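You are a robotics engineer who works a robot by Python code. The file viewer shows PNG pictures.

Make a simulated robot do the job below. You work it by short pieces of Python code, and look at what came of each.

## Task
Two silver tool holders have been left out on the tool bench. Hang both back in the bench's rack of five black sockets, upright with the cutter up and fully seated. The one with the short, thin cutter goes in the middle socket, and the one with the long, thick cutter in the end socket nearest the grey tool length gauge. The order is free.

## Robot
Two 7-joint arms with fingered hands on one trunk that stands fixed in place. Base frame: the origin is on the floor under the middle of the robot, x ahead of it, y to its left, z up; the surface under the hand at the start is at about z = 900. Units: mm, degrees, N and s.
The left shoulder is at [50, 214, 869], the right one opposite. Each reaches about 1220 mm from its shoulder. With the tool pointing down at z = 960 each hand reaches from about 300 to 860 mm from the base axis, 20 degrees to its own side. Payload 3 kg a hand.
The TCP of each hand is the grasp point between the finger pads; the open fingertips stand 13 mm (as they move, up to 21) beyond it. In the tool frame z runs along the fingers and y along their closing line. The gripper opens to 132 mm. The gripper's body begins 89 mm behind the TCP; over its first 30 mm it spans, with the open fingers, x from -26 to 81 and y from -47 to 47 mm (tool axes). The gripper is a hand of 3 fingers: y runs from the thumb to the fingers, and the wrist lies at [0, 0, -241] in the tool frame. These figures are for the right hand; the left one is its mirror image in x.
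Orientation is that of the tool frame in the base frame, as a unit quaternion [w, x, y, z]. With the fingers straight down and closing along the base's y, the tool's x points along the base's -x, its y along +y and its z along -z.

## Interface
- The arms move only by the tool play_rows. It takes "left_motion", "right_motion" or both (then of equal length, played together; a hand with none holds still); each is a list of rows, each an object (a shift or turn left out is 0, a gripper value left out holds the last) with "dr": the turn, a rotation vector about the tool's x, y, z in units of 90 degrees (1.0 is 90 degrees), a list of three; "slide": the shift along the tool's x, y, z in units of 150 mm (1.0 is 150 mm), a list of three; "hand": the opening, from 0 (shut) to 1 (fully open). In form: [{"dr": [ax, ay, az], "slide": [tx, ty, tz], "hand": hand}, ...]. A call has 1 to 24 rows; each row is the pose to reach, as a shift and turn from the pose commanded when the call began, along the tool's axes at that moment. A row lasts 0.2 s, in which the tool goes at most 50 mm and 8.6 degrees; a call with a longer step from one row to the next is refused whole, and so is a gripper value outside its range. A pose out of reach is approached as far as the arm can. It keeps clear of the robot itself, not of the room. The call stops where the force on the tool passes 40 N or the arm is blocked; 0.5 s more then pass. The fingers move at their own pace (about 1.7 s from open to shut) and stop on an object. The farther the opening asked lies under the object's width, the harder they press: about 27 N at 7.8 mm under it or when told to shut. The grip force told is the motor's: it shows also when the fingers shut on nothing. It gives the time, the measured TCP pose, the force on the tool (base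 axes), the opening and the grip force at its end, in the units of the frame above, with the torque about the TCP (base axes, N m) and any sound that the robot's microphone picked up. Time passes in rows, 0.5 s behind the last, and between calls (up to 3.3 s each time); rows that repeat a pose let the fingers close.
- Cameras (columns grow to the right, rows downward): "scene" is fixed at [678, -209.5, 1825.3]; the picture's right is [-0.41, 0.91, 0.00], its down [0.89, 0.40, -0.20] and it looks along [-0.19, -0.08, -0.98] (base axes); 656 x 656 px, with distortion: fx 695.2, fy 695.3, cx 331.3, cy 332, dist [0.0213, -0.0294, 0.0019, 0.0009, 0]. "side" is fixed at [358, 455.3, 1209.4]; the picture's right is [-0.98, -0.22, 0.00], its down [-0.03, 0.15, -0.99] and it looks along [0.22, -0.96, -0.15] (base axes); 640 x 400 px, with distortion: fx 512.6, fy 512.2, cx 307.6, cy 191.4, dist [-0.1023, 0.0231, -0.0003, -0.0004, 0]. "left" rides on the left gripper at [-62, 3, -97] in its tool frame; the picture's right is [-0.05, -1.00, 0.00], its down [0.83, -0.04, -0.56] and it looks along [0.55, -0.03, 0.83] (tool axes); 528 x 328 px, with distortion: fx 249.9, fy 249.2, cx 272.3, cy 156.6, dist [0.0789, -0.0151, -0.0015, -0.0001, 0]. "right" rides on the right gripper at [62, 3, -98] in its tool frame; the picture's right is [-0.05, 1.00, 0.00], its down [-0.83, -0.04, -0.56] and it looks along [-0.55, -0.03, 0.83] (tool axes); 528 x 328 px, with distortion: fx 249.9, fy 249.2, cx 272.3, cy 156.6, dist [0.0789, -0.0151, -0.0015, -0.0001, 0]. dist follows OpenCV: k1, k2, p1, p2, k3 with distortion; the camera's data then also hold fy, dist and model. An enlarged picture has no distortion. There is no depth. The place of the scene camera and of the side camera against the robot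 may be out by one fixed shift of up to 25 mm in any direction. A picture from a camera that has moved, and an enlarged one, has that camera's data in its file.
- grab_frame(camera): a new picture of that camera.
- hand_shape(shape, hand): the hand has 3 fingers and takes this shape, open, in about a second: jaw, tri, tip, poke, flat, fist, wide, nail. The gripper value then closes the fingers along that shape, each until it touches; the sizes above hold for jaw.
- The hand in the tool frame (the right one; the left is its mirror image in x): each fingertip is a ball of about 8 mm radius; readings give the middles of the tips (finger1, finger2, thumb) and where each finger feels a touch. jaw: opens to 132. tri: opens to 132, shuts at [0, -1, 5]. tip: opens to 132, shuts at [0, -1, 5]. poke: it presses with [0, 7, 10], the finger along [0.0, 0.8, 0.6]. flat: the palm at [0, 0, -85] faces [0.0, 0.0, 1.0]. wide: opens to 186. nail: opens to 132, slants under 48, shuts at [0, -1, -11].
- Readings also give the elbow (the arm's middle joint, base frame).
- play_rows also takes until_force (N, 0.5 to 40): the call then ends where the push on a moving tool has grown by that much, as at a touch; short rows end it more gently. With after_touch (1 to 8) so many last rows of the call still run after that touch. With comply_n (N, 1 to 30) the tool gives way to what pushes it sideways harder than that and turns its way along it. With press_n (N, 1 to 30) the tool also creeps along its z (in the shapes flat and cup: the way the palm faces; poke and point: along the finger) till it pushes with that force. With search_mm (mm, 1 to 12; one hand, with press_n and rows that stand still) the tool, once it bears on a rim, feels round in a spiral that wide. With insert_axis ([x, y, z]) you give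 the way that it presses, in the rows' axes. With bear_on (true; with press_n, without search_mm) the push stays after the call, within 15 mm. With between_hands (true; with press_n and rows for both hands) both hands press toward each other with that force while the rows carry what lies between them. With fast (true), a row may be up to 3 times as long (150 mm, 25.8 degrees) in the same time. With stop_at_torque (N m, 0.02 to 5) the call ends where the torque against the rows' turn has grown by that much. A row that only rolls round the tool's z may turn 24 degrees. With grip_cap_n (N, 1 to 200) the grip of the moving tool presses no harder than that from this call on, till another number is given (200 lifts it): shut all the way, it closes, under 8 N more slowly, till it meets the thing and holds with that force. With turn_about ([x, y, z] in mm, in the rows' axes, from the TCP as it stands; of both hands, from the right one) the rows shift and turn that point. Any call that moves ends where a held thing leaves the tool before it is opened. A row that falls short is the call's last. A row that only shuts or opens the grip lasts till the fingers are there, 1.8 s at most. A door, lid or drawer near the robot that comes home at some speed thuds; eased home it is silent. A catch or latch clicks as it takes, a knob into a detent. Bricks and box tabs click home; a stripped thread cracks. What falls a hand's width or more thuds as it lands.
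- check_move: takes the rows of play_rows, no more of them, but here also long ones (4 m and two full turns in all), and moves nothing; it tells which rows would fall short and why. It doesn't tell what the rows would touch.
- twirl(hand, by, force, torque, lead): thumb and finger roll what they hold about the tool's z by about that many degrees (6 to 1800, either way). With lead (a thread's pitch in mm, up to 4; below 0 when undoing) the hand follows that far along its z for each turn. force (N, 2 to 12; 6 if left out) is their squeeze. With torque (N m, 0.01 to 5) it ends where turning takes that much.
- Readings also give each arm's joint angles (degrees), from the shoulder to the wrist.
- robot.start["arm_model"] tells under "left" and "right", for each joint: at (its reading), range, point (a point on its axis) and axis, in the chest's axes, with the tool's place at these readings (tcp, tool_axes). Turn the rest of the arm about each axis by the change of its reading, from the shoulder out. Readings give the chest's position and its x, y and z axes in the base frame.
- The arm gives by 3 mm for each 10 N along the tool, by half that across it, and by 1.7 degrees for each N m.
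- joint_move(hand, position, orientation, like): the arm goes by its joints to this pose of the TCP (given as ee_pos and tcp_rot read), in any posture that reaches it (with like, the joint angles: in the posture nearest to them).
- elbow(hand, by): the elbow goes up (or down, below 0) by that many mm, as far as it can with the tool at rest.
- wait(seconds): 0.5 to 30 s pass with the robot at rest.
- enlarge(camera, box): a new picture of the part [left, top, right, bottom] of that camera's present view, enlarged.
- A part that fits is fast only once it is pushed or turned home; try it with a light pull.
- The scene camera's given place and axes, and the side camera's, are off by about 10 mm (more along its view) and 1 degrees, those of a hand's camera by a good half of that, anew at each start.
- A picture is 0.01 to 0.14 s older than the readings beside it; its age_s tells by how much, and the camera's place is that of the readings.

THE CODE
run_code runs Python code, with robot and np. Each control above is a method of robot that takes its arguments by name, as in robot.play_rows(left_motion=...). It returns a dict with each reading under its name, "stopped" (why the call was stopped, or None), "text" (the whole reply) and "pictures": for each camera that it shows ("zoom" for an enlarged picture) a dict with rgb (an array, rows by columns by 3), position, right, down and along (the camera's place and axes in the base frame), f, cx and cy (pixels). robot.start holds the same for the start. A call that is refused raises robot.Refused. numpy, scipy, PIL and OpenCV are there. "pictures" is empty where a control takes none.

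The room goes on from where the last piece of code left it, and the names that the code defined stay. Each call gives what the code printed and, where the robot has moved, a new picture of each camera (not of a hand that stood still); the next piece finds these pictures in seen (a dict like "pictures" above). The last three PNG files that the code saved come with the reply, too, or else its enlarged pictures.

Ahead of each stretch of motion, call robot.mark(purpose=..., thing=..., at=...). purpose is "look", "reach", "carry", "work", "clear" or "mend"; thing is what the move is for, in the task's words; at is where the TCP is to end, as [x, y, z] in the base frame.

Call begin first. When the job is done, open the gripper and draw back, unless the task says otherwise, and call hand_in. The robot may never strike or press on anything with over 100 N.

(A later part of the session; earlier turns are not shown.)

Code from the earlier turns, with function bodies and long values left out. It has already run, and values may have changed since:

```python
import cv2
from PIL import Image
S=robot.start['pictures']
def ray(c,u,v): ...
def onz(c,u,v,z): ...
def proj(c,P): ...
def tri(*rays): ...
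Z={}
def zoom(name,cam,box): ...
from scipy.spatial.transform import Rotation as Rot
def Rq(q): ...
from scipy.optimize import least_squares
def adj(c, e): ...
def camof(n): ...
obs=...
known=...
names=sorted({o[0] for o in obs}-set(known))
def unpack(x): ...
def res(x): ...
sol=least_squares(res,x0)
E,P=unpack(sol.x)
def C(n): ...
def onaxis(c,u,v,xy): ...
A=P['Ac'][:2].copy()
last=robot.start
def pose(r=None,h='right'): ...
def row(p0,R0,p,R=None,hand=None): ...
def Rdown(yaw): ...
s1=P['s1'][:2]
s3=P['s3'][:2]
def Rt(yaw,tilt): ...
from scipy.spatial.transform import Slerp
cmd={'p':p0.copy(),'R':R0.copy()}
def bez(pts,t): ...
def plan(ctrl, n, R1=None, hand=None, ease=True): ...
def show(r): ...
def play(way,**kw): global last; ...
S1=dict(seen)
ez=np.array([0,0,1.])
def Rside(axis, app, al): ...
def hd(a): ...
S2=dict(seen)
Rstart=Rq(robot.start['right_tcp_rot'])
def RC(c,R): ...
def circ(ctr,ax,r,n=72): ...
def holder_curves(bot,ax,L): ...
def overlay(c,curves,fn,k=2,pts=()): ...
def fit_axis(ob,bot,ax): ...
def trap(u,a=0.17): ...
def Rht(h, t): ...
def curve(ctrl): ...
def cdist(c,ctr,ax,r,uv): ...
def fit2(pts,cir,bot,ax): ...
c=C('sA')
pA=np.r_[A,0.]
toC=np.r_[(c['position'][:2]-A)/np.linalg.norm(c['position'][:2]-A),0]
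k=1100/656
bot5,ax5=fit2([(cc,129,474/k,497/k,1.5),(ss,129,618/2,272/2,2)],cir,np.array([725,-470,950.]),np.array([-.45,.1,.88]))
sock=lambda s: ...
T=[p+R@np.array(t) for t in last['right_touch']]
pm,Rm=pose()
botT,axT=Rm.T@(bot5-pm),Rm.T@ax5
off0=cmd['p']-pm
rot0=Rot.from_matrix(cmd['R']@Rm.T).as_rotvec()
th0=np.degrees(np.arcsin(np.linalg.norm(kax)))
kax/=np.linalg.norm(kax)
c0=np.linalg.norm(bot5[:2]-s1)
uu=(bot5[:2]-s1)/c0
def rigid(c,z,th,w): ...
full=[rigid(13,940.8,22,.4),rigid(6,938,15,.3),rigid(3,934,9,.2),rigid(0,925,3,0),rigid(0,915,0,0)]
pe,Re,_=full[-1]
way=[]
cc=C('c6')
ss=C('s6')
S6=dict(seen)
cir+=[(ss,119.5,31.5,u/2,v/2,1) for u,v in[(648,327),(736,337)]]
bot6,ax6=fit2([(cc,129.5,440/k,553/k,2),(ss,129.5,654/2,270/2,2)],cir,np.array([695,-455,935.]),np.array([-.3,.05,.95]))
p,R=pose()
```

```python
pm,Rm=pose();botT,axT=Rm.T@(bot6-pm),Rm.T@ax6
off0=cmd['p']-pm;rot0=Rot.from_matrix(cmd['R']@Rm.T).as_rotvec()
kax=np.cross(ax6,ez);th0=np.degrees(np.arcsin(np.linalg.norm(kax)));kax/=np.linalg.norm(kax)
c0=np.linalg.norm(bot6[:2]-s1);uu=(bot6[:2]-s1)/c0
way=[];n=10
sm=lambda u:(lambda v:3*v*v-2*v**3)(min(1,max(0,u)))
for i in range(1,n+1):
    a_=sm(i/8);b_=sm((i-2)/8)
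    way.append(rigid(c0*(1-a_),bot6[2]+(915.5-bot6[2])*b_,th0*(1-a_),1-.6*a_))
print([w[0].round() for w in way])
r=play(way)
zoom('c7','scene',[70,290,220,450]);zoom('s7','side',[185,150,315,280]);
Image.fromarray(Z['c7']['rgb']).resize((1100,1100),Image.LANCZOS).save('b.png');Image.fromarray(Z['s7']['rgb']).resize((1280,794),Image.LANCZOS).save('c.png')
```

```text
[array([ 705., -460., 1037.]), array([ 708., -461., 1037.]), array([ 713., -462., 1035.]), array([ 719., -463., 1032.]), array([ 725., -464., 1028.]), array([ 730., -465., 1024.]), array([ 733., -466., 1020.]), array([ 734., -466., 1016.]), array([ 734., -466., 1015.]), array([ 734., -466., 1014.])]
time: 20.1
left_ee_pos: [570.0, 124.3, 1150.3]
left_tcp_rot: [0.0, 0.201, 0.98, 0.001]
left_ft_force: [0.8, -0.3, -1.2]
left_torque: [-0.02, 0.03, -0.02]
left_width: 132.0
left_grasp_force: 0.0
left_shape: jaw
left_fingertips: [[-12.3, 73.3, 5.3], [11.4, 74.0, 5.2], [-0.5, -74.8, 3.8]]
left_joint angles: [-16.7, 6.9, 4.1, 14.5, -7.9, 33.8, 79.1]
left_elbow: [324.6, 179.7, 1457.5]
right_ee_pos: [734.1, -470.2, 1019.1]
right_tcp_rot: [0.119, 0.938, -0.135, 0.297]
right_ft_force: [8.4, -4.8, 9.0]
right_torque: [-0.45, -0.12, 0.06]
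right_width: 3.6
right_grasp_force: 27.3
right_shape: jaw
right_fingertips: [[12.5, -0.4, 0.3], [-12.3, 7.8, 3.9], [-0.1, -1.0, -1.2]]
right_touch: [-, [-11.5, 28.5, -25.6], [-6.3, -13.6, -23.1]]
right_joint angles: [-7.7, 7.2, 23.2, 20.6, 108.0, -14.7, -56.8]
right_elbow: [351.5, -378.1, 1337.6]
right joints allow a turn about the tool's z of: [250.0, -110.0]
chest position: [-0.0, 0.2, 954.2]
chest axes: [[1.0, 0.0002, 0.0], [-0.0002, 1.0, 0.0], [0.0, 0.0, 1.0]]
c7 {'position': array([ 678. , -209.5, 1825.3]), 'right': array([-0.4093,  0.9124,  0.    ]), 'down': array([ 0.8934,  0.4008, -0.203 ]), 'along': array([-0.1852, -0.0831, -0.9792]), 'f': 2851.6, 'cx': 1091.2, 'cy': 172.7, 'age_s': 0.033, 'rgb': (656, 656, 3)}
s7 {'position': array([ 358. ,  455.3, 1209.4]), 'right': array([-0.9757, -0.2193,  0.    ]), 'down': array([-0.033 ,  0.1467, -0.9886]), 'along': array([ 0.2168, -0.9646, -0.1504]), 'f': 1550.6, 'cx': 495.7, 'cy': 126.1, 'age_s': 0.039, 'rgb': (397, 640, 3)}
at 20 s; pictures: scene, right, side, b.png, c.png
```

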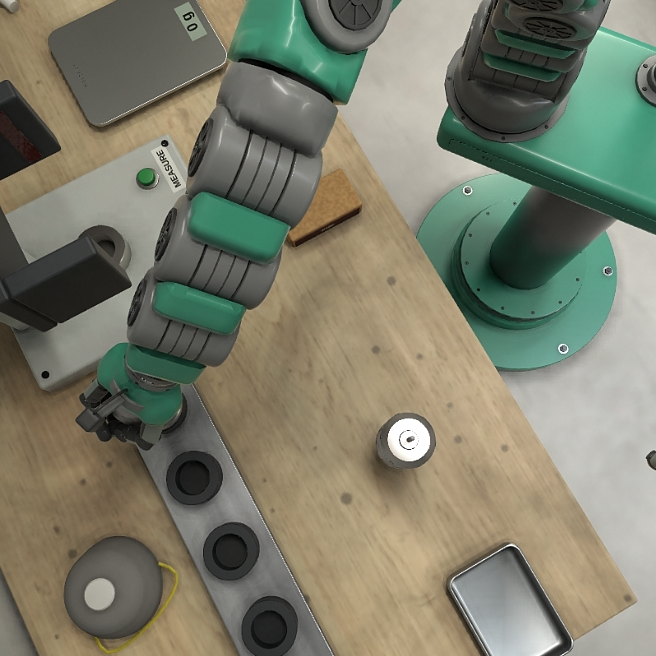

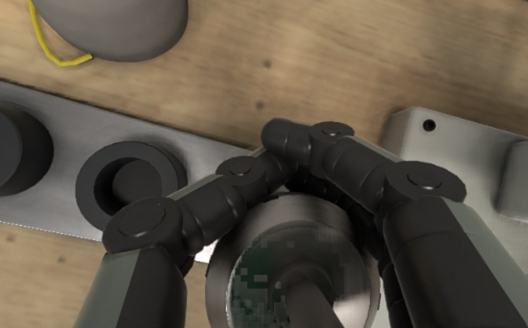

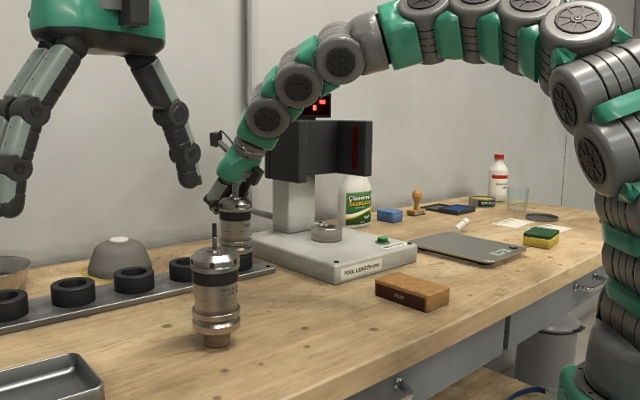

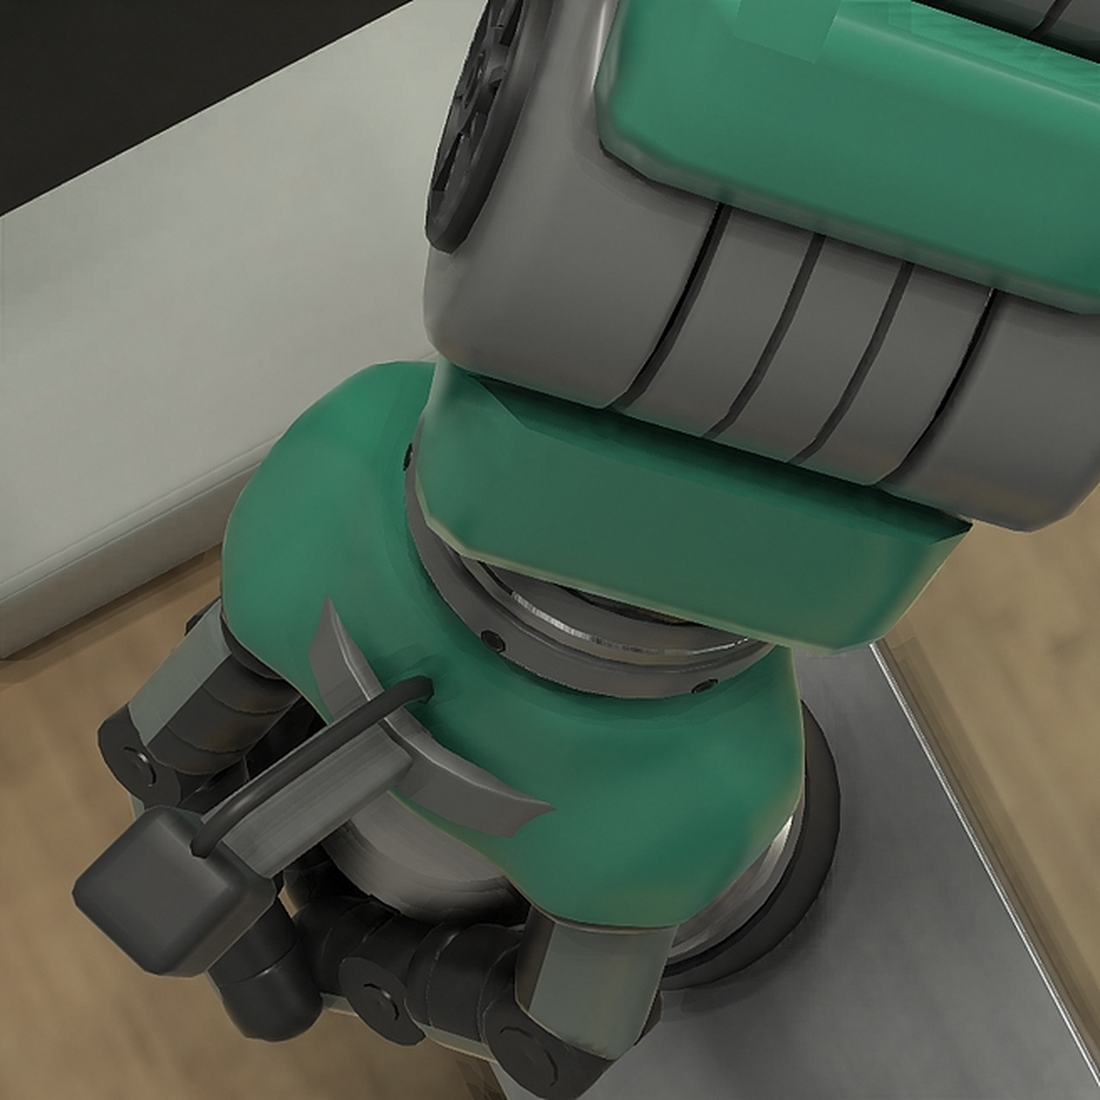

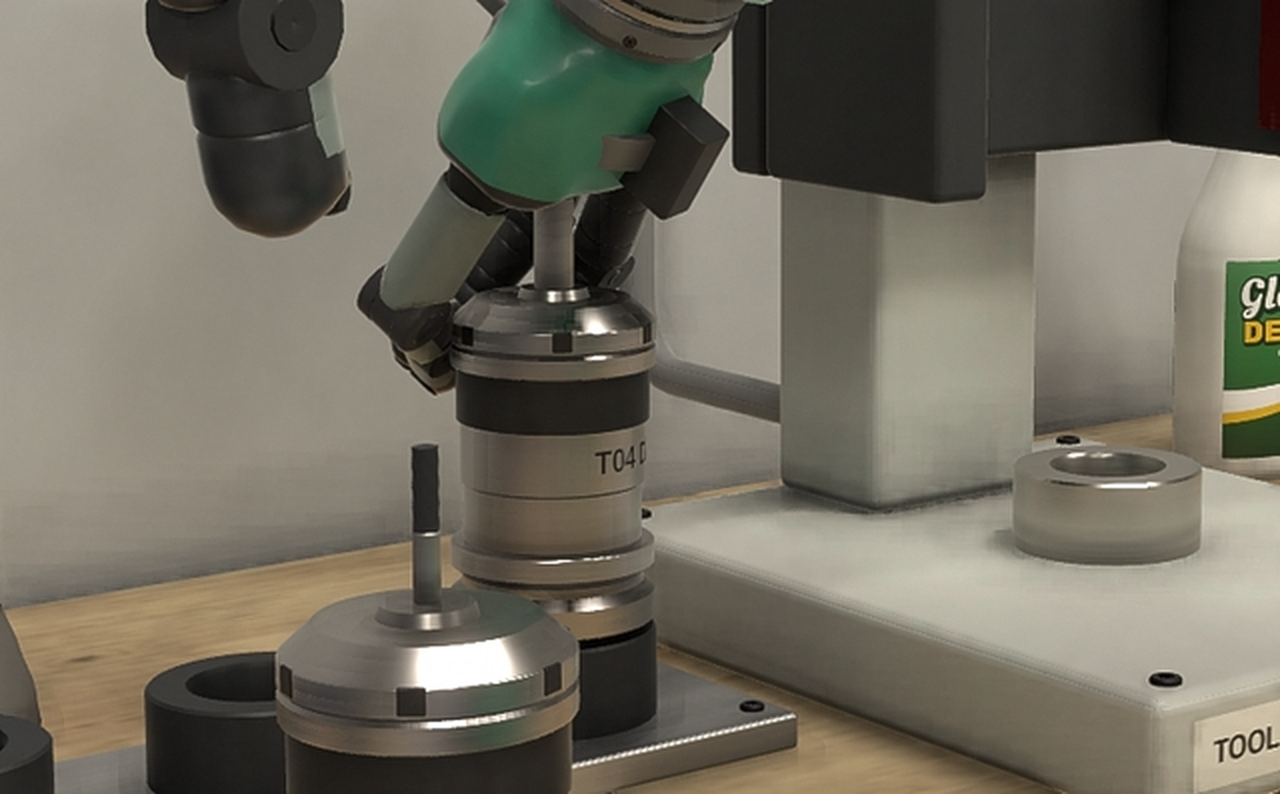

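```python
pm,Rm=pose();print(cmd['p'],pm,Rm.round(2))
for hh,tt in[(-15,14),(-5,14),(-25,14),(-15,18),(5,16)]:
    Ra=Rht(hh,tt);za=Ra[:,2]
    gA=np.r_[A,997.]-4.7*za
    sl=Slerp([0,1],Rot.from_matrix([cmd['R'],Ra]))
    W=[(pm+[-12,5,110],cmd['R'])]
    for s in (.25,.5,.75,1):W.append((bez([pm+[-12,5,110],[690,-330,1170],gA-110*za],s),sl(s).as_matrix()))
    W+=[(gA,Ra),(gA+[0,0,55],Ra),(gA+np.r_[(s3-A)/2,60],Ra),(gA+np.r_[s3-A,55],Ra),(gA+np.r_[s3-A,15],Ra),(gA+np.r_[s3-A,15]-100*za,Ra)]
    print(hh,tt,robot.check_move(right_motion=[row(cmd['p'],cmd['R'],p_,R_) for p_,R_ in W])['text'].split('\n')[0])
```

```text
[ 734.25369844 -466.4596423  1013.93280301] [ 734.1 -470.2 1019.1] [[ 0.79 -0.32  0.52]
 [-0.18 -0.94 -0.3 ]
 [ 0.59  0.14 -0.8 ]]
-15 14 every row is in reach
-5 14 every row is in reach
-25 14 every row is in reach
-15 18 every row is in reach
5 16 every row is in reach
at 20 s; pictures: scene, side
```

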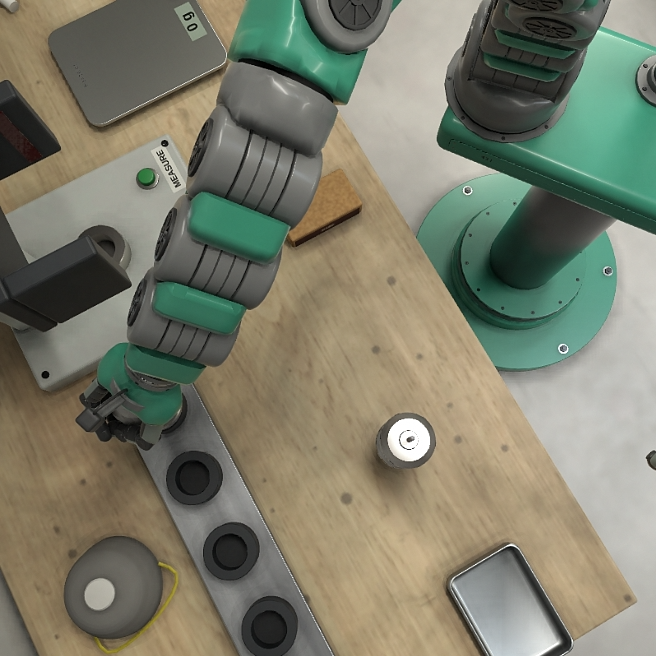

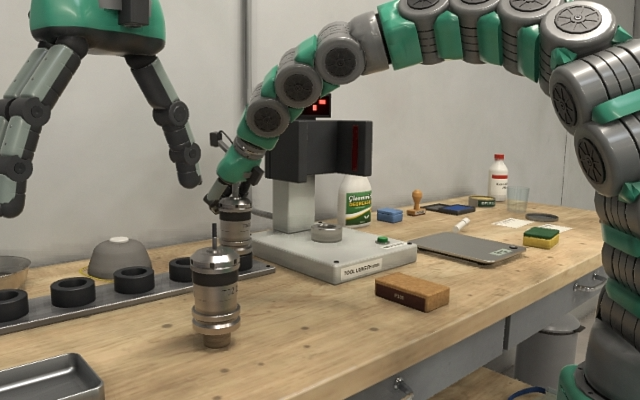

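```python
pr=pm+[-3,1,3];top=pm+[-14,8,122]
robot.mark(purpose='clear',thing='tool holder with the long, thick cutter',at=[float(x) for x in top])
Rc=cmd['R'].copy()
way=[(pr,Rc,0.15),(pr,Rc,0.74)]
for i in range(1,8): way.append((pr+(top-pr)*sm(i/7),Rc,0.74))
r=play(way)
zoom('c8','scene',[70,320,220,480]);zoom('s8','side',[185,150,315,280]);
Image.fromarray(Z['s8']['rgb']).resize((1280,794),Image.LANCZOS).save('c.png')
```

```text
time: 23.5
left_ee_pos: [570.0, 124.2, 1150.3]
left_tcp_rot: [0.0, 0.201, 0.98, 0.001]
left_ft_force: [0.6, 1.3, 0.3]
left_torque: [0.03, -0.05, 0.01]
left_width: 132.0
left_grasp_force: 0.1
left_shape: jaw
left_fingertips: [[-12.3, 73.3, 5.3], [11.4, 74.0, 5.2], [-0.5, -74.8, 3.8]]
left_joint angles: [-16.7, 6.9, 4.1, 14.5, -7.9, 33.8, 79.1]
left_elbow: [324.6, 179.7, 1457.5]
right_ee_pos: [719.9, -461.5, 1140.3]
right_tcp_rot: [0.113, 0.939, -0.137, 0.294]
right_ft_force: [-0.5, 0.1, -0.2]
right_torque: [-0.02, 0.03, 0.01]
right_width: 97.0
right_grasp_force: 0.0
right_shape: jaw
right_fingertips: [[12.2, 56.7, 4.8], [-11.8, 56.4, 5.0], [0.2, -58.5, 3.6]]
right_joint angles: [-16.9, 4.9, 23.1, 16.2, 116.8, -20.4, -70.2]
right_elbow: [316.7, -363.1, 1389.2]
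right joints allow a turn about the tool's z of: [250.0, -100.0]
chest position: [-0.0, 0.2, 954.2]
chest axes: [[1.0, 0.0, 0.0], [0.0, 1.0, 0.0], [0.0, 0.0, 1.0]]
c8 {'position': array([ 678. , -209.5, 1825.3]), 'right': array([-0.4093,  0.9124,  0.    ]), 'down': array([ 0.8934,  0.4008, -0.203 ]), 'along': array([-0.1852, -0.0831, -0.9792]), 'f': 2854.6, 'cx': 1091.9, 'cy': 49.8, 'age_s': 0.041, 'rgb': (656, 656, 3)}
s8 {'position': array([ 358. ,  455.3, 1209.4]), 'right': array([-0.9757, -0.2193,  0.    ]), 'down': array([-0.033 ,  0.1467, -0.9886]), 'along': array([ 0.2168, -0.9646, -0.1504]), 'f': 1550.6, 'cx': 495.7, 'cy': 126.1, 'age_s': 0.047, 'rgb': (397, 640, 3)}
at 24 s; pictures: scene, right, side, c.png
```

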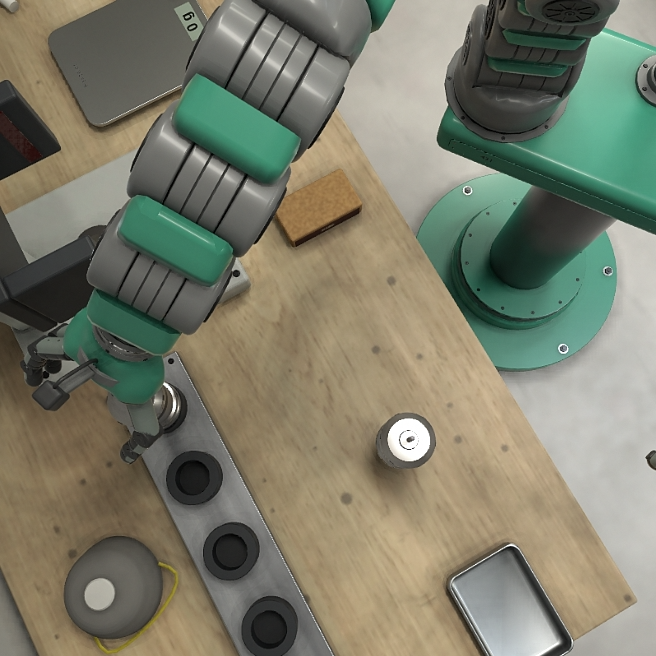

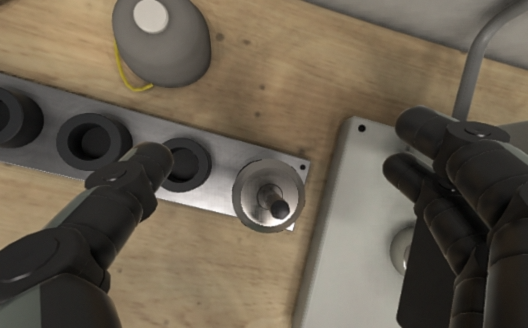

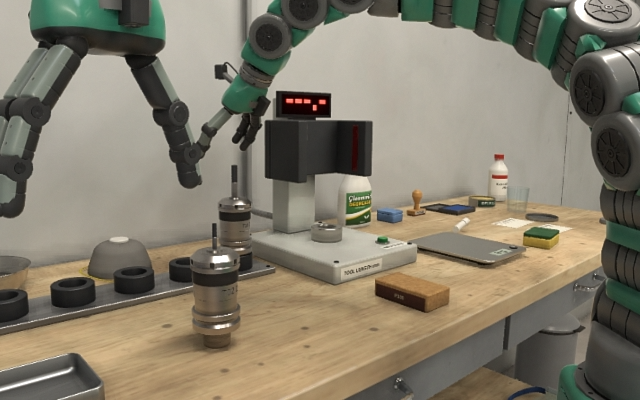

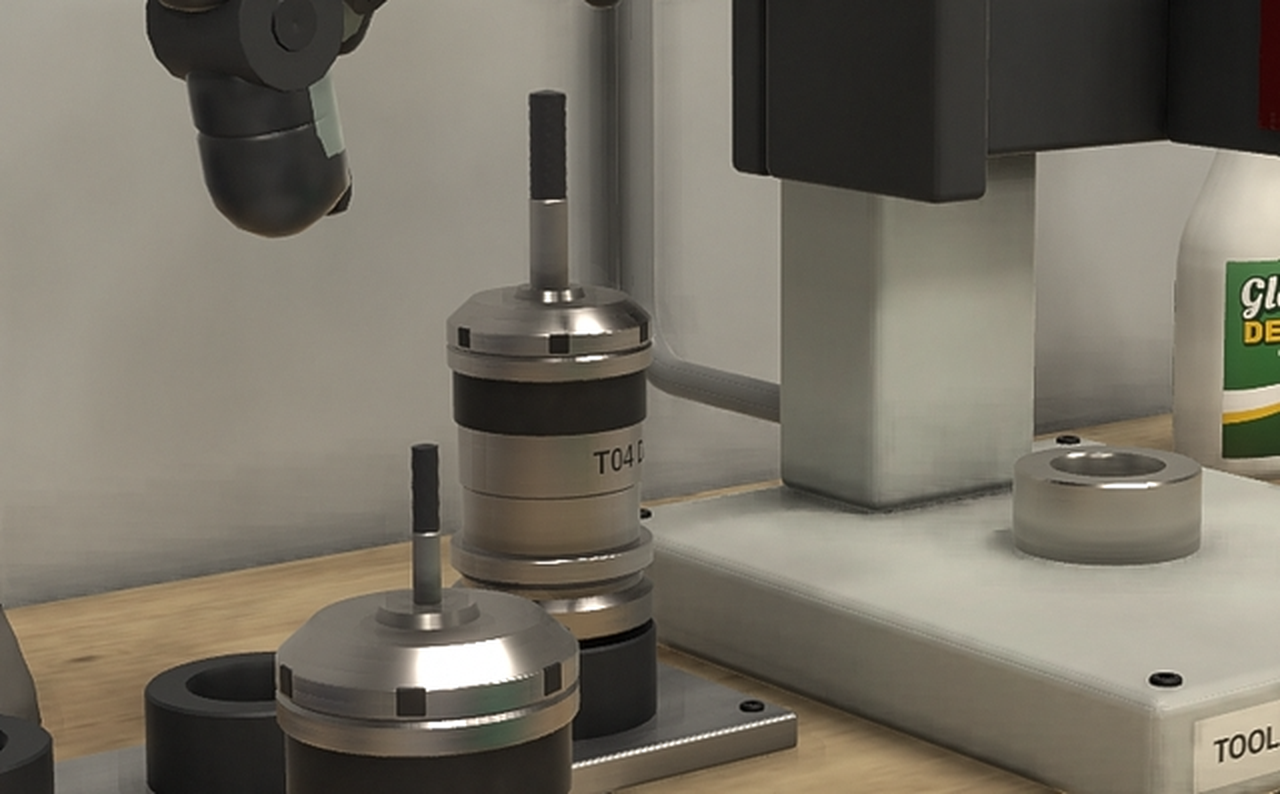

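```python
S8=dict(seen);r8=last
Ra=Rht(-15,14);za=Ra[:,2];gA=np.r_[A,997.]-4.7*za;preA=gA-100*za
way=plan([[690,-340,1175],preA-60*za,preA],14,Ra)
print(np.array([w[0] for w in way]).round())
print(robot.check_move(right_motion=[row(cmd['p'],cmd['R'],*w) for w in way])['text'])
robot.mark(purpose='reach',thing='tool holder with the short, thin cutter',at=[float(x) for x in gA])
r=play(way)
```

```text
[[ 719. -457. 1142.]
 [ 715. -443. 1146.]
 [ 708. -422. 1150.]
 [ 698. -394. 1154.]
 [ 685. -363. 1157.]
 [ 670. -329. 1158.]
 [ 653. -294. 1157.]
 [ 636. -259. 1154.]
 [ 619. -226. 1149.]
 [ 604. -196. 1141.]
 [ 592. -172. 1131.]
 [ 585. -155. 1117.]
 [ 584. -149. 1104.]
 [ 584. -149. 1099.]]
every row is in reach
right fingertips at the last pose, as now bent (base frame): [[582.0, -207.0, 1095.0], [559.0, -201.0, 1090.0], [600.0, -93.0, 1093.0]]
time: 26.6
left_ee_pos: [570.0, 124.2, 1150.3]
left_tcp_rot: [0.0, 0.201, 0.98, 0.001]
left_ft_force: [-1.0, 0.0, -0.1]
left_torque: [-0.01, 0.01, 0.02]
left_width: 132.0
left_grasp_force: 0.1
left_shape: jaw
left_fingertips: [[-12.3, 73.3, 5.3], [11.4, 74.0, 5.2], [-0.5, -74.8, 3.8]]
left_joint angles: [-16.7, 6.9, 4.1, 14.5, -7.9, 33.8, 79.1]
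left_elbow: [324.6, 179.7, 1457.5]
right_ee_pos: [583.4, -147.5, 1097.4]
right_tcp_rot: [0.019, 0.984, -0.129, 0.122]
right_ft_force: [0.3, 0.3, -0.4]
right_torque: [-0.01, 0.0, -0.05]
right_width: 97.0
right_grasp_force: 0.0
right_shape: jaw
right_fingertips: [[12.2, 56.7, 4.8], [-11.8, 56.4, 5.0], [0.2, -58.5, 3.6]]
right_joint angles: [-34.2, 2.1, 18.2, 20.8, 133.4, -26.5, -44.0]
right_elbow: [301.2, -246.3, 1426.1]
right joints allow a turn about the tool's z of: [230.0, -130.0]
chest position: [-0.0, 0.2, 954.2]
chest axes: [[1.0, 0.0, 0.0], [0.0, 1.0, 0.0], [0.0, 0.0, 1.0]]
at 27 s; pictures: scene, right, side
```

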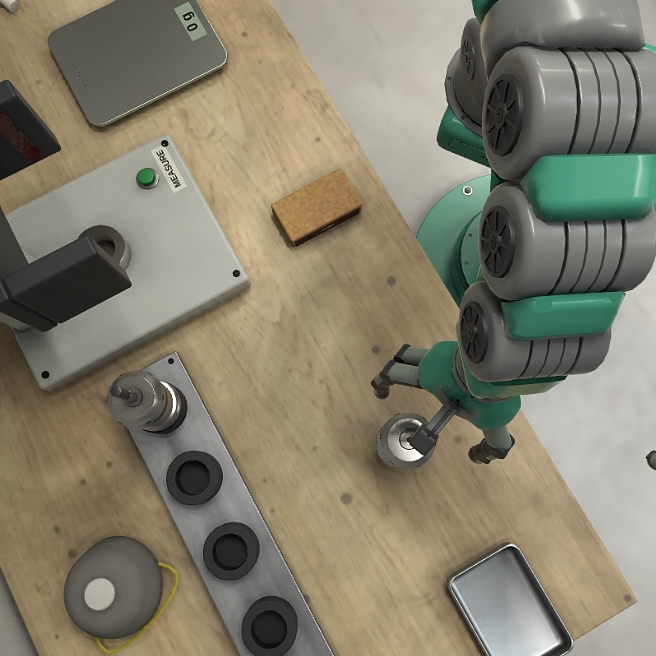

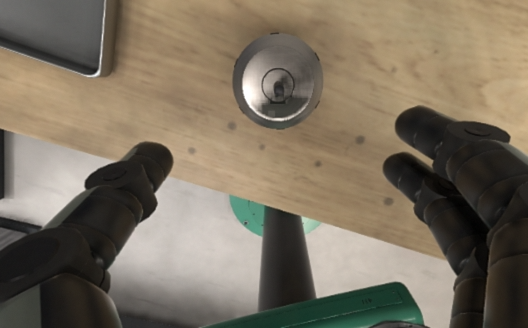

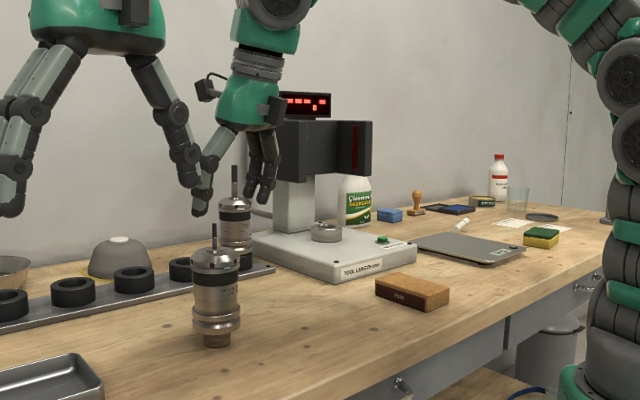

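```python
S9=dict(seen);r9=last
zoom('r9','right',[210,20,350,140]);zoom('s9','side',[165,140,305,360]);zoom('c9','scene',[350,340,530,520])
p,R=pose();T=[p+R@np.array(t) for t in last['right_fingertips']]
cA_=holder_curves(np.r_[A,900.],ez,162.5)
overlay(RC(Z['r9'],R),cA_,'a.png',2);overlay(C('s9'),cA_,'b.png',2,T)
overlay(RC(S8['right'],pose(r8)[1]),sock(s3)+sock(P['s2'][:2]),'c.png',2.5,[P[n] for n in('r1','r2','g3')])
```

```text
r9 {'position': array([ 618.4, -160.3, 1205.7]), 'right': array([-0.3072, -0.9517, -0.0072]), 'down': array([-0.8974,  0.2871,  0.3351]), 'along': array([-0.3168,  0.1094, -0.9422]), 'f': 699.3, 'cx': 242.7, 'cy': 374.3, 'age_s': 0.022, 'rgb': (328, 528, 3)}
s9 {'position': array([ 358. ,  455.3, 1209.4]), 'right': array([-0.9757, -0.2193,  0.    ]), 'down': array([-0.033 ,  0.1467, -0.9886]), 'along': array([ 0.2168, -0.9646, -0.1504]), 'f': 908.5, 'cx': 450.9, 'cy': 91.9, 'age_s': 0.052, 'rgb': (397, 640, 3)}
c9 {'position': array([ 678. , -209.5, 1825.3]), 'right': array([-0.4093,  0.9124,  0.    ]), 'down': array([ 0.8934,  0.4008, -0.203 ]), 'along': array([-0.1852, -0.0831, -0.9792]), 'f': 2539.8, 'cx': -68.2, 'cy': -28.9, 'age_s': 0.046, 'rgb': (656, 656, 3)}
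at 27 s; pictures: a.png, b.png, c.png
```

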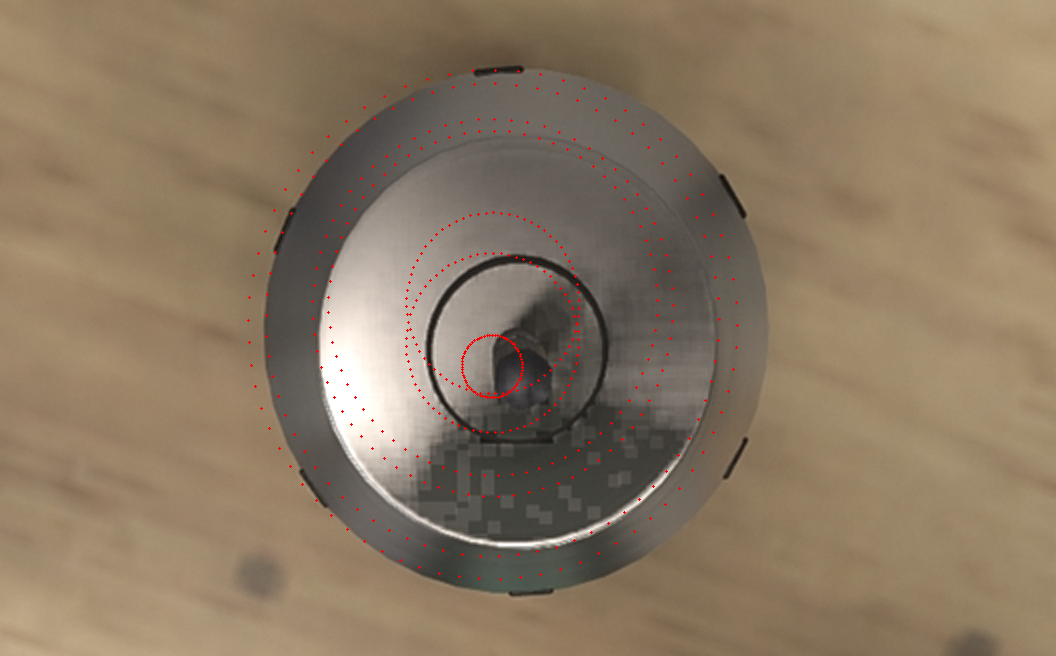

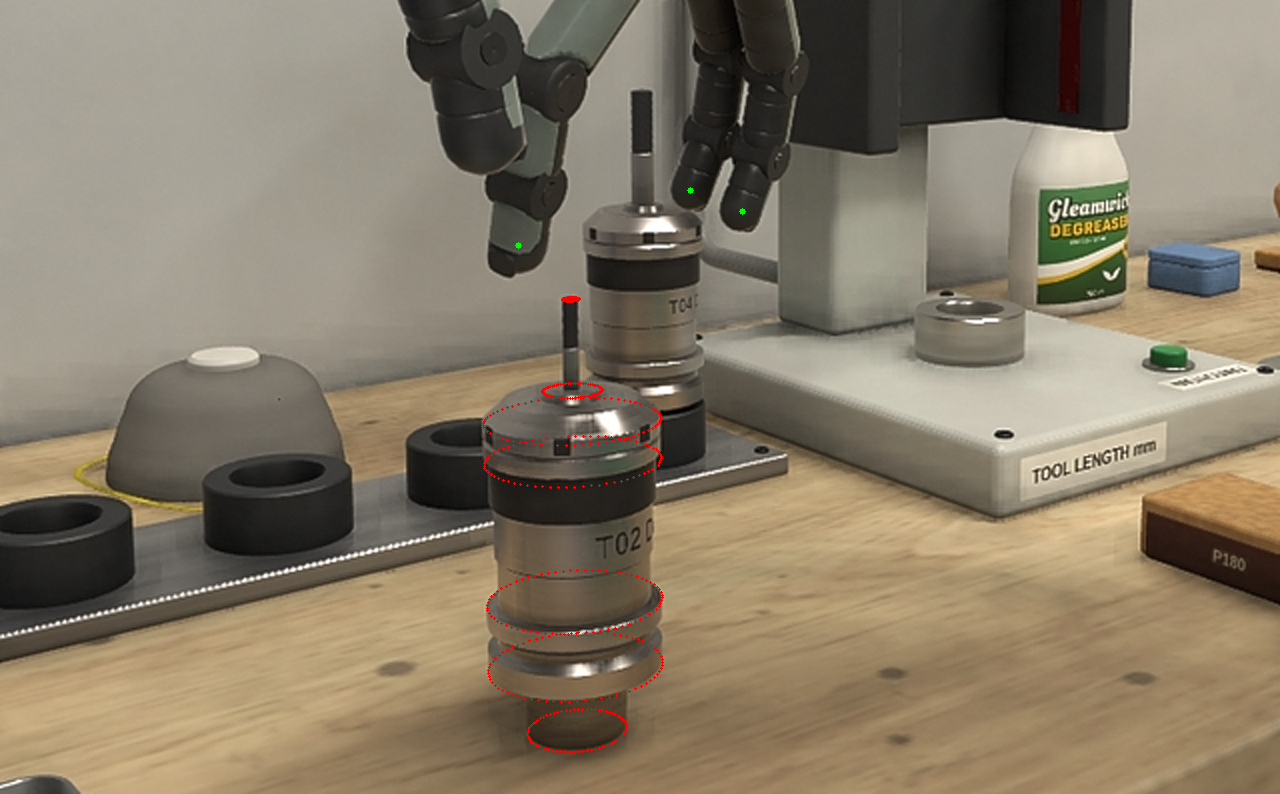

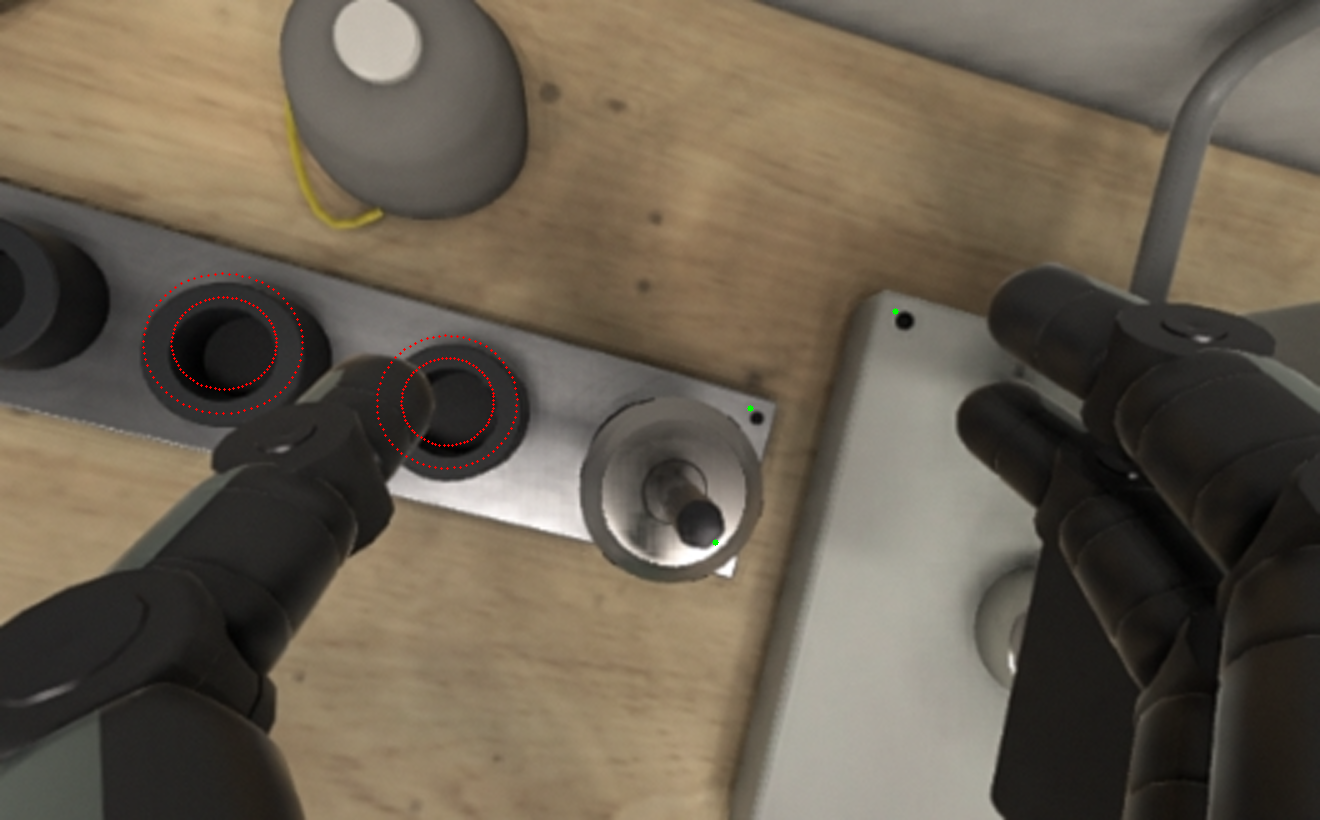

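```python
Z['r2f']=S2['right'];Z['r1f']=S1['right'];Z['r6']=S6['right'];Z['r8']=S8['right']
# tool orientation of each hand picture, from the camera's own axes
M0=np.column_stack([S['right'][k] for k in('right','down','along')])
def Rtool(c): return np.column_stack([c[k] for k in('right','down','along')])@np.linalg.inv(M0)@Rstart
def h_(u,v,k): return ((u+.5)/k-.5,(v+.5)/k-.5)
obs2=list(obs)+[('r1','rH',88,108,1),('r2','rH',93.5,159,1),('g3','rH',33.5,215.5,1),('s1','rH',146,166,1.5),('s2','rH',262,175,1.5),('s3','rH',368,184,1.5),('g1','r1f',117,98,.7),
('g1','r2f',*h_(468,478,2),.7),('g3','r2f',*h_(626,526,2),.7),('g3','r5',*h_(842,279,2),.7),('s3','r5',*h_(116,346,2),1.5),('g3','r6',417,130,.7),
('g3','r8',*h_(904,321,2.5),.6),('r2','r8',*h_(757,418,2.5),.6),('s3','r8',*h_(222,354,2.5),.8),('s2','r8',*h_(451,411,2.5),1),('Ac','r9',*h_(517,348,2),1.5),('At','r9',*h_(523,378,2),2),
('T9a','s9',*h_(518,246,2),2),('T9b','s9',*h_(690,190,2),2),('T9c','s9',*h_(742,211,2),2)]
known.update({'T9a':T[2],'T9b':T[0],'T9c':T[1]})
def CC(z,E_):
    k_=camof(z)
    if k_=='right':
        R=Rtool(Z[z]);return adj(Z[z],np.r_[R@E_[k_][:3],R@E_[k_][3:]])
    return adj(Z[z],E_[k_])
def res2(x):
    E_,P_=unpack(x);r=[]
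    for n,z,u,v,s in obs2: r+=list((proj(CC(z,E_),P_[n])-[u,v])/s)
    for k_,(a,b) in {'scene':(14,1),'side':(14,1),'right':(5,.6)}.items(): r+=list(E_[k_][:3]/a)+list(E_[k_][3:]/b)
    for g in (['g1','g2','g3','g4'],['s1','s2','s3','s4'],['r1','r2'],['Ac','Bc']):
        zz=np.array([P_[n][2] for n in g]); r+=list((zz-zz.mean())/.3)
    for a in 'AB': r+=list((P_[a+'t'][:2]-P_[a+'c'][:2])/.3)
    r+=list((P_['s1']-2*P_['s2']+P_['s3'])/.3)+list((P_['s2']-2*P_['s3']+P_['s4'])/.3)
    return np.array(r)
sol2=least_squares(res2,sol.x,loss='soft_l1');E2,P2=unpack(sol2.x)
print(sol2.cost,{k_:v.round(2) for k_,v in E2.items()})
for n in names:print(n,P2[n].round(1),(P2[n]-P[n]).round(1))
rr=res2(sol2.x)
for i,o in enumerate(obs2):
    if abs(rr[2*i:2*i+2]).max()>1.5:print(o,rr[2*i:2*i+2].round(1))
```

```text
29.69560543039932 {'scene': array([ -0.02, -12.18,  -8.64,   0.16,  -0.25,  -0.25]), 'side': array([  4.23, -16.14, -11.77,  -0.48,   0.6 ,  -0.54]), 'right': array([ 1.85, -4.83,  6.15, -0.6 , -0.46,  0.14])}
Ac [ 609.7 -156.6 1028.7] [ 0.8 -1.3 -0.1]
At [ 609.7 -156.6 1062.3] [ 0.7 -1.3 -0.2]
Bc [ 517.2 -271.  1028.8] [-0.  -0.3 -0.1]
Bt [ 517.2 -271.  1088.8] [-0.  -0.4 -0.3]
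bt [ 424.2 -602.8  950.5] [-2.2  2.6 -0.1]
g1 [ 495.2 -437.9  942.4] [-1.2  0.8 -0.3]
g2 [ 369.1 -605.2  942.4] [-2.   3.1 -0.2]
g3 [ 712.5 -601.4  942.3] [-3.6 -0.1 -0.3]
g4 [ 587.5 -769.1  942.4] [-4.6  3.6 -0.3]
r1 [ 632.  -471.9  914.4] [-2.   0.   0.2]
r2 [ 692.5 -517.3  914.5] [-2.8 -0.2  0.2]
s1 [ 692.1 -454.9  940.4] [-1.9 -0.5  0.3]
s2 [ 752.4 -375.1  940.4] [-1.6 -1.2  0.3]
s3 [ 812.8 -295.3  940.4] [-1.3 -2.1  0.3]
s4 [ 873.4 -215.6  940.5] [-1.1 -3.   0.3]
('L0', 'sL', 82, 276, 4) [3.  0.3]
('s2', 'rR', 214, 277, 1.5) [1.6 0.6]
('s4', 'cR', 365, 601, 1) [ 0.6 -3. ]
('g1', 'r2f', 233.75, 238.75, 0.7) [-0.   1.8]
('g3', 'r2f', 312.75, 262.75, 0.7) [-0.9  2.9]
('g3', 'r5', 420.75, 139.25, 0.7) [-0.1 -1.6]
('s3', 'r5', 57.75, 172.75, 1.5) [ 0.8 -2.3]
at 27 s; pictures: none, as the robot has not moved
```

```python
A=P2['Ac'][:2].copy();s3=P2['s3'][:2].copy();E=E2;eT=E2['right'].copy()
gA=np.r_[A,997.5]-4.7*za
way=plan([gA],7,Ra,hand=(0.74,0.68))
way+=[(gA,Ra,0.68),(gA,Ra,0.0),(gA,Ra,0.0)]
r=play(way)
zoom('s10','side',[160,190,280,360]);Image.fromarray(Z['s10']['rgb']).resize((1280,794),Image.LANCZOS).save('c.png')
```

```text
time: 30.7
left_ee_pos: [569.9, 124.3, 1150.3]
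left_tcp_rot: [0.0, 0.201, 0.98, 0.001]
left_ft_force: [0.3, 0.5, -0.2]
left_mean force: [0.0, 0.12, 0.03]
left_torque: [-0.01, -0.01, 0.04]
left_width: 132.0
left_grasp_force: 0.1
left_shape: jaw
left_fingertips: [[-12.3, 73.3, 5.3], [11.4, 74.0, 5.2], [-0.5, -74.8, 3.8]]
left_joint angles: [-16.7, 6.9, 4.1, 14.5, -7.9, 33.8, 79.1]
left_elbow: [324.6, 179.7, 1457.5]
right_ee_pos: [609.0, -156.3, 999.0]
right_tcp_rot: [0.019, 0.984, -0.129, 0.121]
right_ft_force: [0.7, 0.4, 0.0]
right_mean force: [-0.08, -0.19, 0.01]
right_torque: [-0.14, 0.02, 0.0]
right_width: 50.7
right_grasp_force: 27.0
right_shape: jaw
right_fingertips: [[11.4, 32.4, 4.4], [-12.8, 32.4, 5.3], [-0.2, -33.8, 3.0]]
right_touch: [[10.0, 27.1, 3.8], [-11.1, 27.4, 5.2], [0.1, -29.4, 1.3]]
right_joint angles: [-27.9, 4.3, 19.2, 23.4, 129.6, -21.6, -40.7]
right_elbow: [340.4, -243.6, 1383.3]
right joints allow a turn about the tool's z of: [230.0, -130.0]
chest position: [-0.0, 0.2, 954.2]
chest axes: [[1.0, 0.0001, 0.0], [-0.0001, 1.0, 0.0], [0.0, 0.0, 1.0]]
s10 {'position': array([ 358. ,  455.3, 1209.4]), 'right': array([-0.9757, -0.2193,  0.    ]), 'down': array([-0.033 ,  0.1467, -0.9886]), 'along': array([ 0.2168, -0.9646, -0.1504]), 'f': 1172.2, 'cx': 523.6, 'cy': 3.2, 'age_s': 0.024, 'rgb': (397, 640, 3)}
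at 31 s; pictures: scene, right, side, c.png
```

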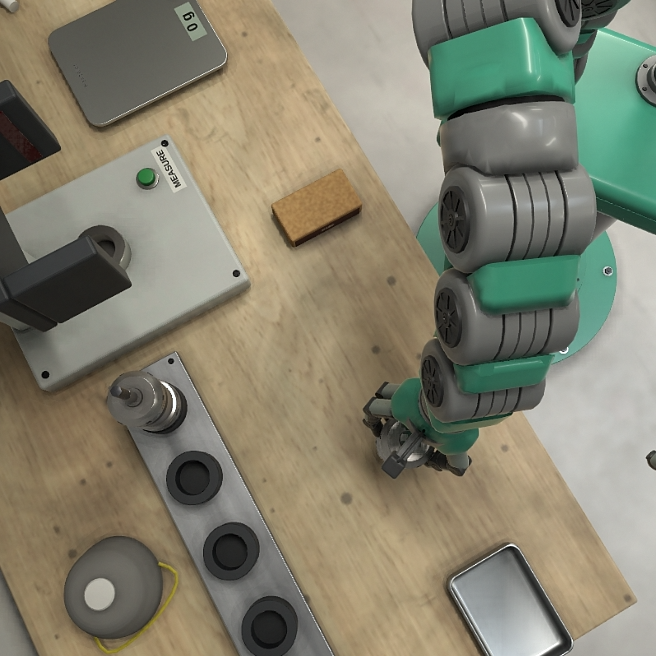

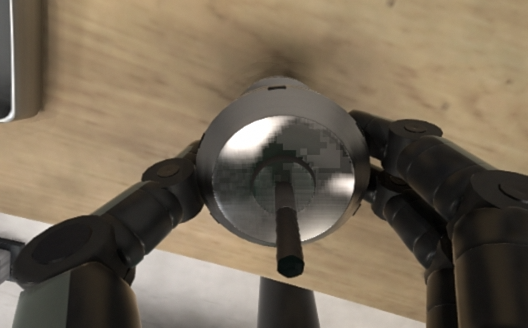

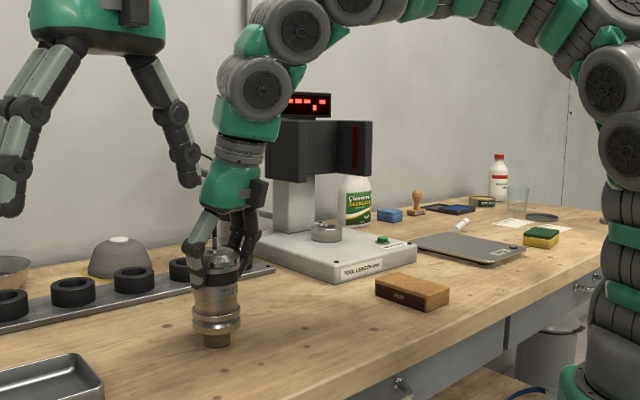

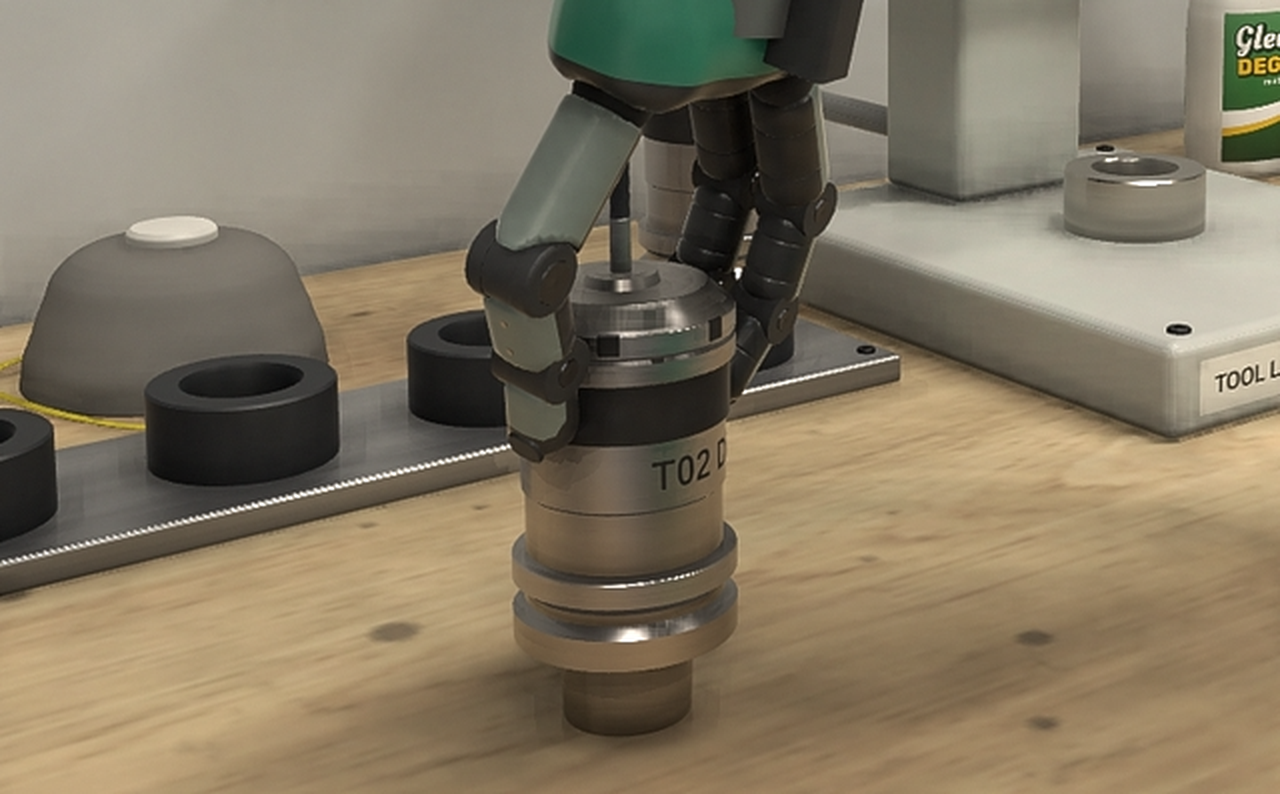

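```python
S10=dict(seen);r10=last;pg,Rgm=pose()
botTA=Rgm.T@(np.r_[A,900.]-pg);axTA=Rgm.T@ez
endA=pg+np.r_[s3-A,16.5]
robot.mark(purpose='carry',thing='tool holder with the short, thin cutter',at=[float(x) for x in endA])
way=plan([gA+[0,0,20],gA+[4,-3,30]],6)
r=play(way)
zoom('s11','side',[160,180,280,350]);p,R=pose()
overlay(CC('s11',E),holder_curves(p+R@botTA,R@axTA,162.5),'c.png',2)
g=robot.grab_frame(camera='right')['pictures']['right']
Image.fromarray(np.hstack([S10['right']['rgb'],g['rgb']])).save('a.png')
```

```text
time: 32.2
left_ee_pos: [570.1, 124.2, 1150.3]
left_tcp_rot: [0.0, 0.201, 0.98, 0.001]
left_ft_force: [0.0, 0.2, -1.1]
left_torque: [0.02, 0.01, -0.03]
left_width: 132.0
left_grasp_force: 0.0
left_shape: jaw
left_fingertips: [[-12.3, 73.3, 5.3], [11.4, 74.0, 5.2], [-0.5, -74.8, 3.8]]
left_joint angles: [-16.7, 6.9, 4.1, 14.5, -7.9, 33.8, 79.1]
left_elbow: [324.6, 179.7, 1457.5]
right_ee_pos: [611.7, -159.5, 1031.9]
right_tcp_rot: [0.016, 0.984, -0.129, 0.121]
right_ft_force: [-0.2, -0.5, -15.3]
right_torque: [0.03, -0.02, 0.01]
right_width: 50.1
right_grasp_force: 27.3
right_shape: jaw
right_fingertips: [[11.4, 32.4, 4.4], [-12.8, 32.4, 5.3], [-0.4, -34.0, 4.0]]
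right_touch: [[11.4, 28.1, 3.8], [-10.7, 27.3, 5.3], [0.7, -28.9, 1.0]]
right_joint angles: [-29.7, 4.0, 19.3, 22.0, 131.2, -23.3, -43.8]
right_elbow: [332.4, -246.9, 1394.6]
right joints allow a turn about the tool's z of: [230.0, -130.0]
chest position: [0.1, 0.2, 954.2]
chest axes: [[1.0, 0.0, -0.0001], [0.0, 1.0, 0.0], [0.0001, 0.0, 1.0]]
s11 {'position': array([ 358. ,  455.3, 1209.4]), 'right': array([-0.9757, -0.2193,  0.    ]), 'down': array([-0.033 ,  0.1467, -0.9886]), 'along': array([ 0.2168, -0.9646, -0.1504]), 'f': 1174.7, 'cx': 523.8, 'cy': 26.1, 'age_s': 0.026, 'rgb': (397, 640, 3)}
at 32 s; pictures: scene, right, side, c.png, a.png
```

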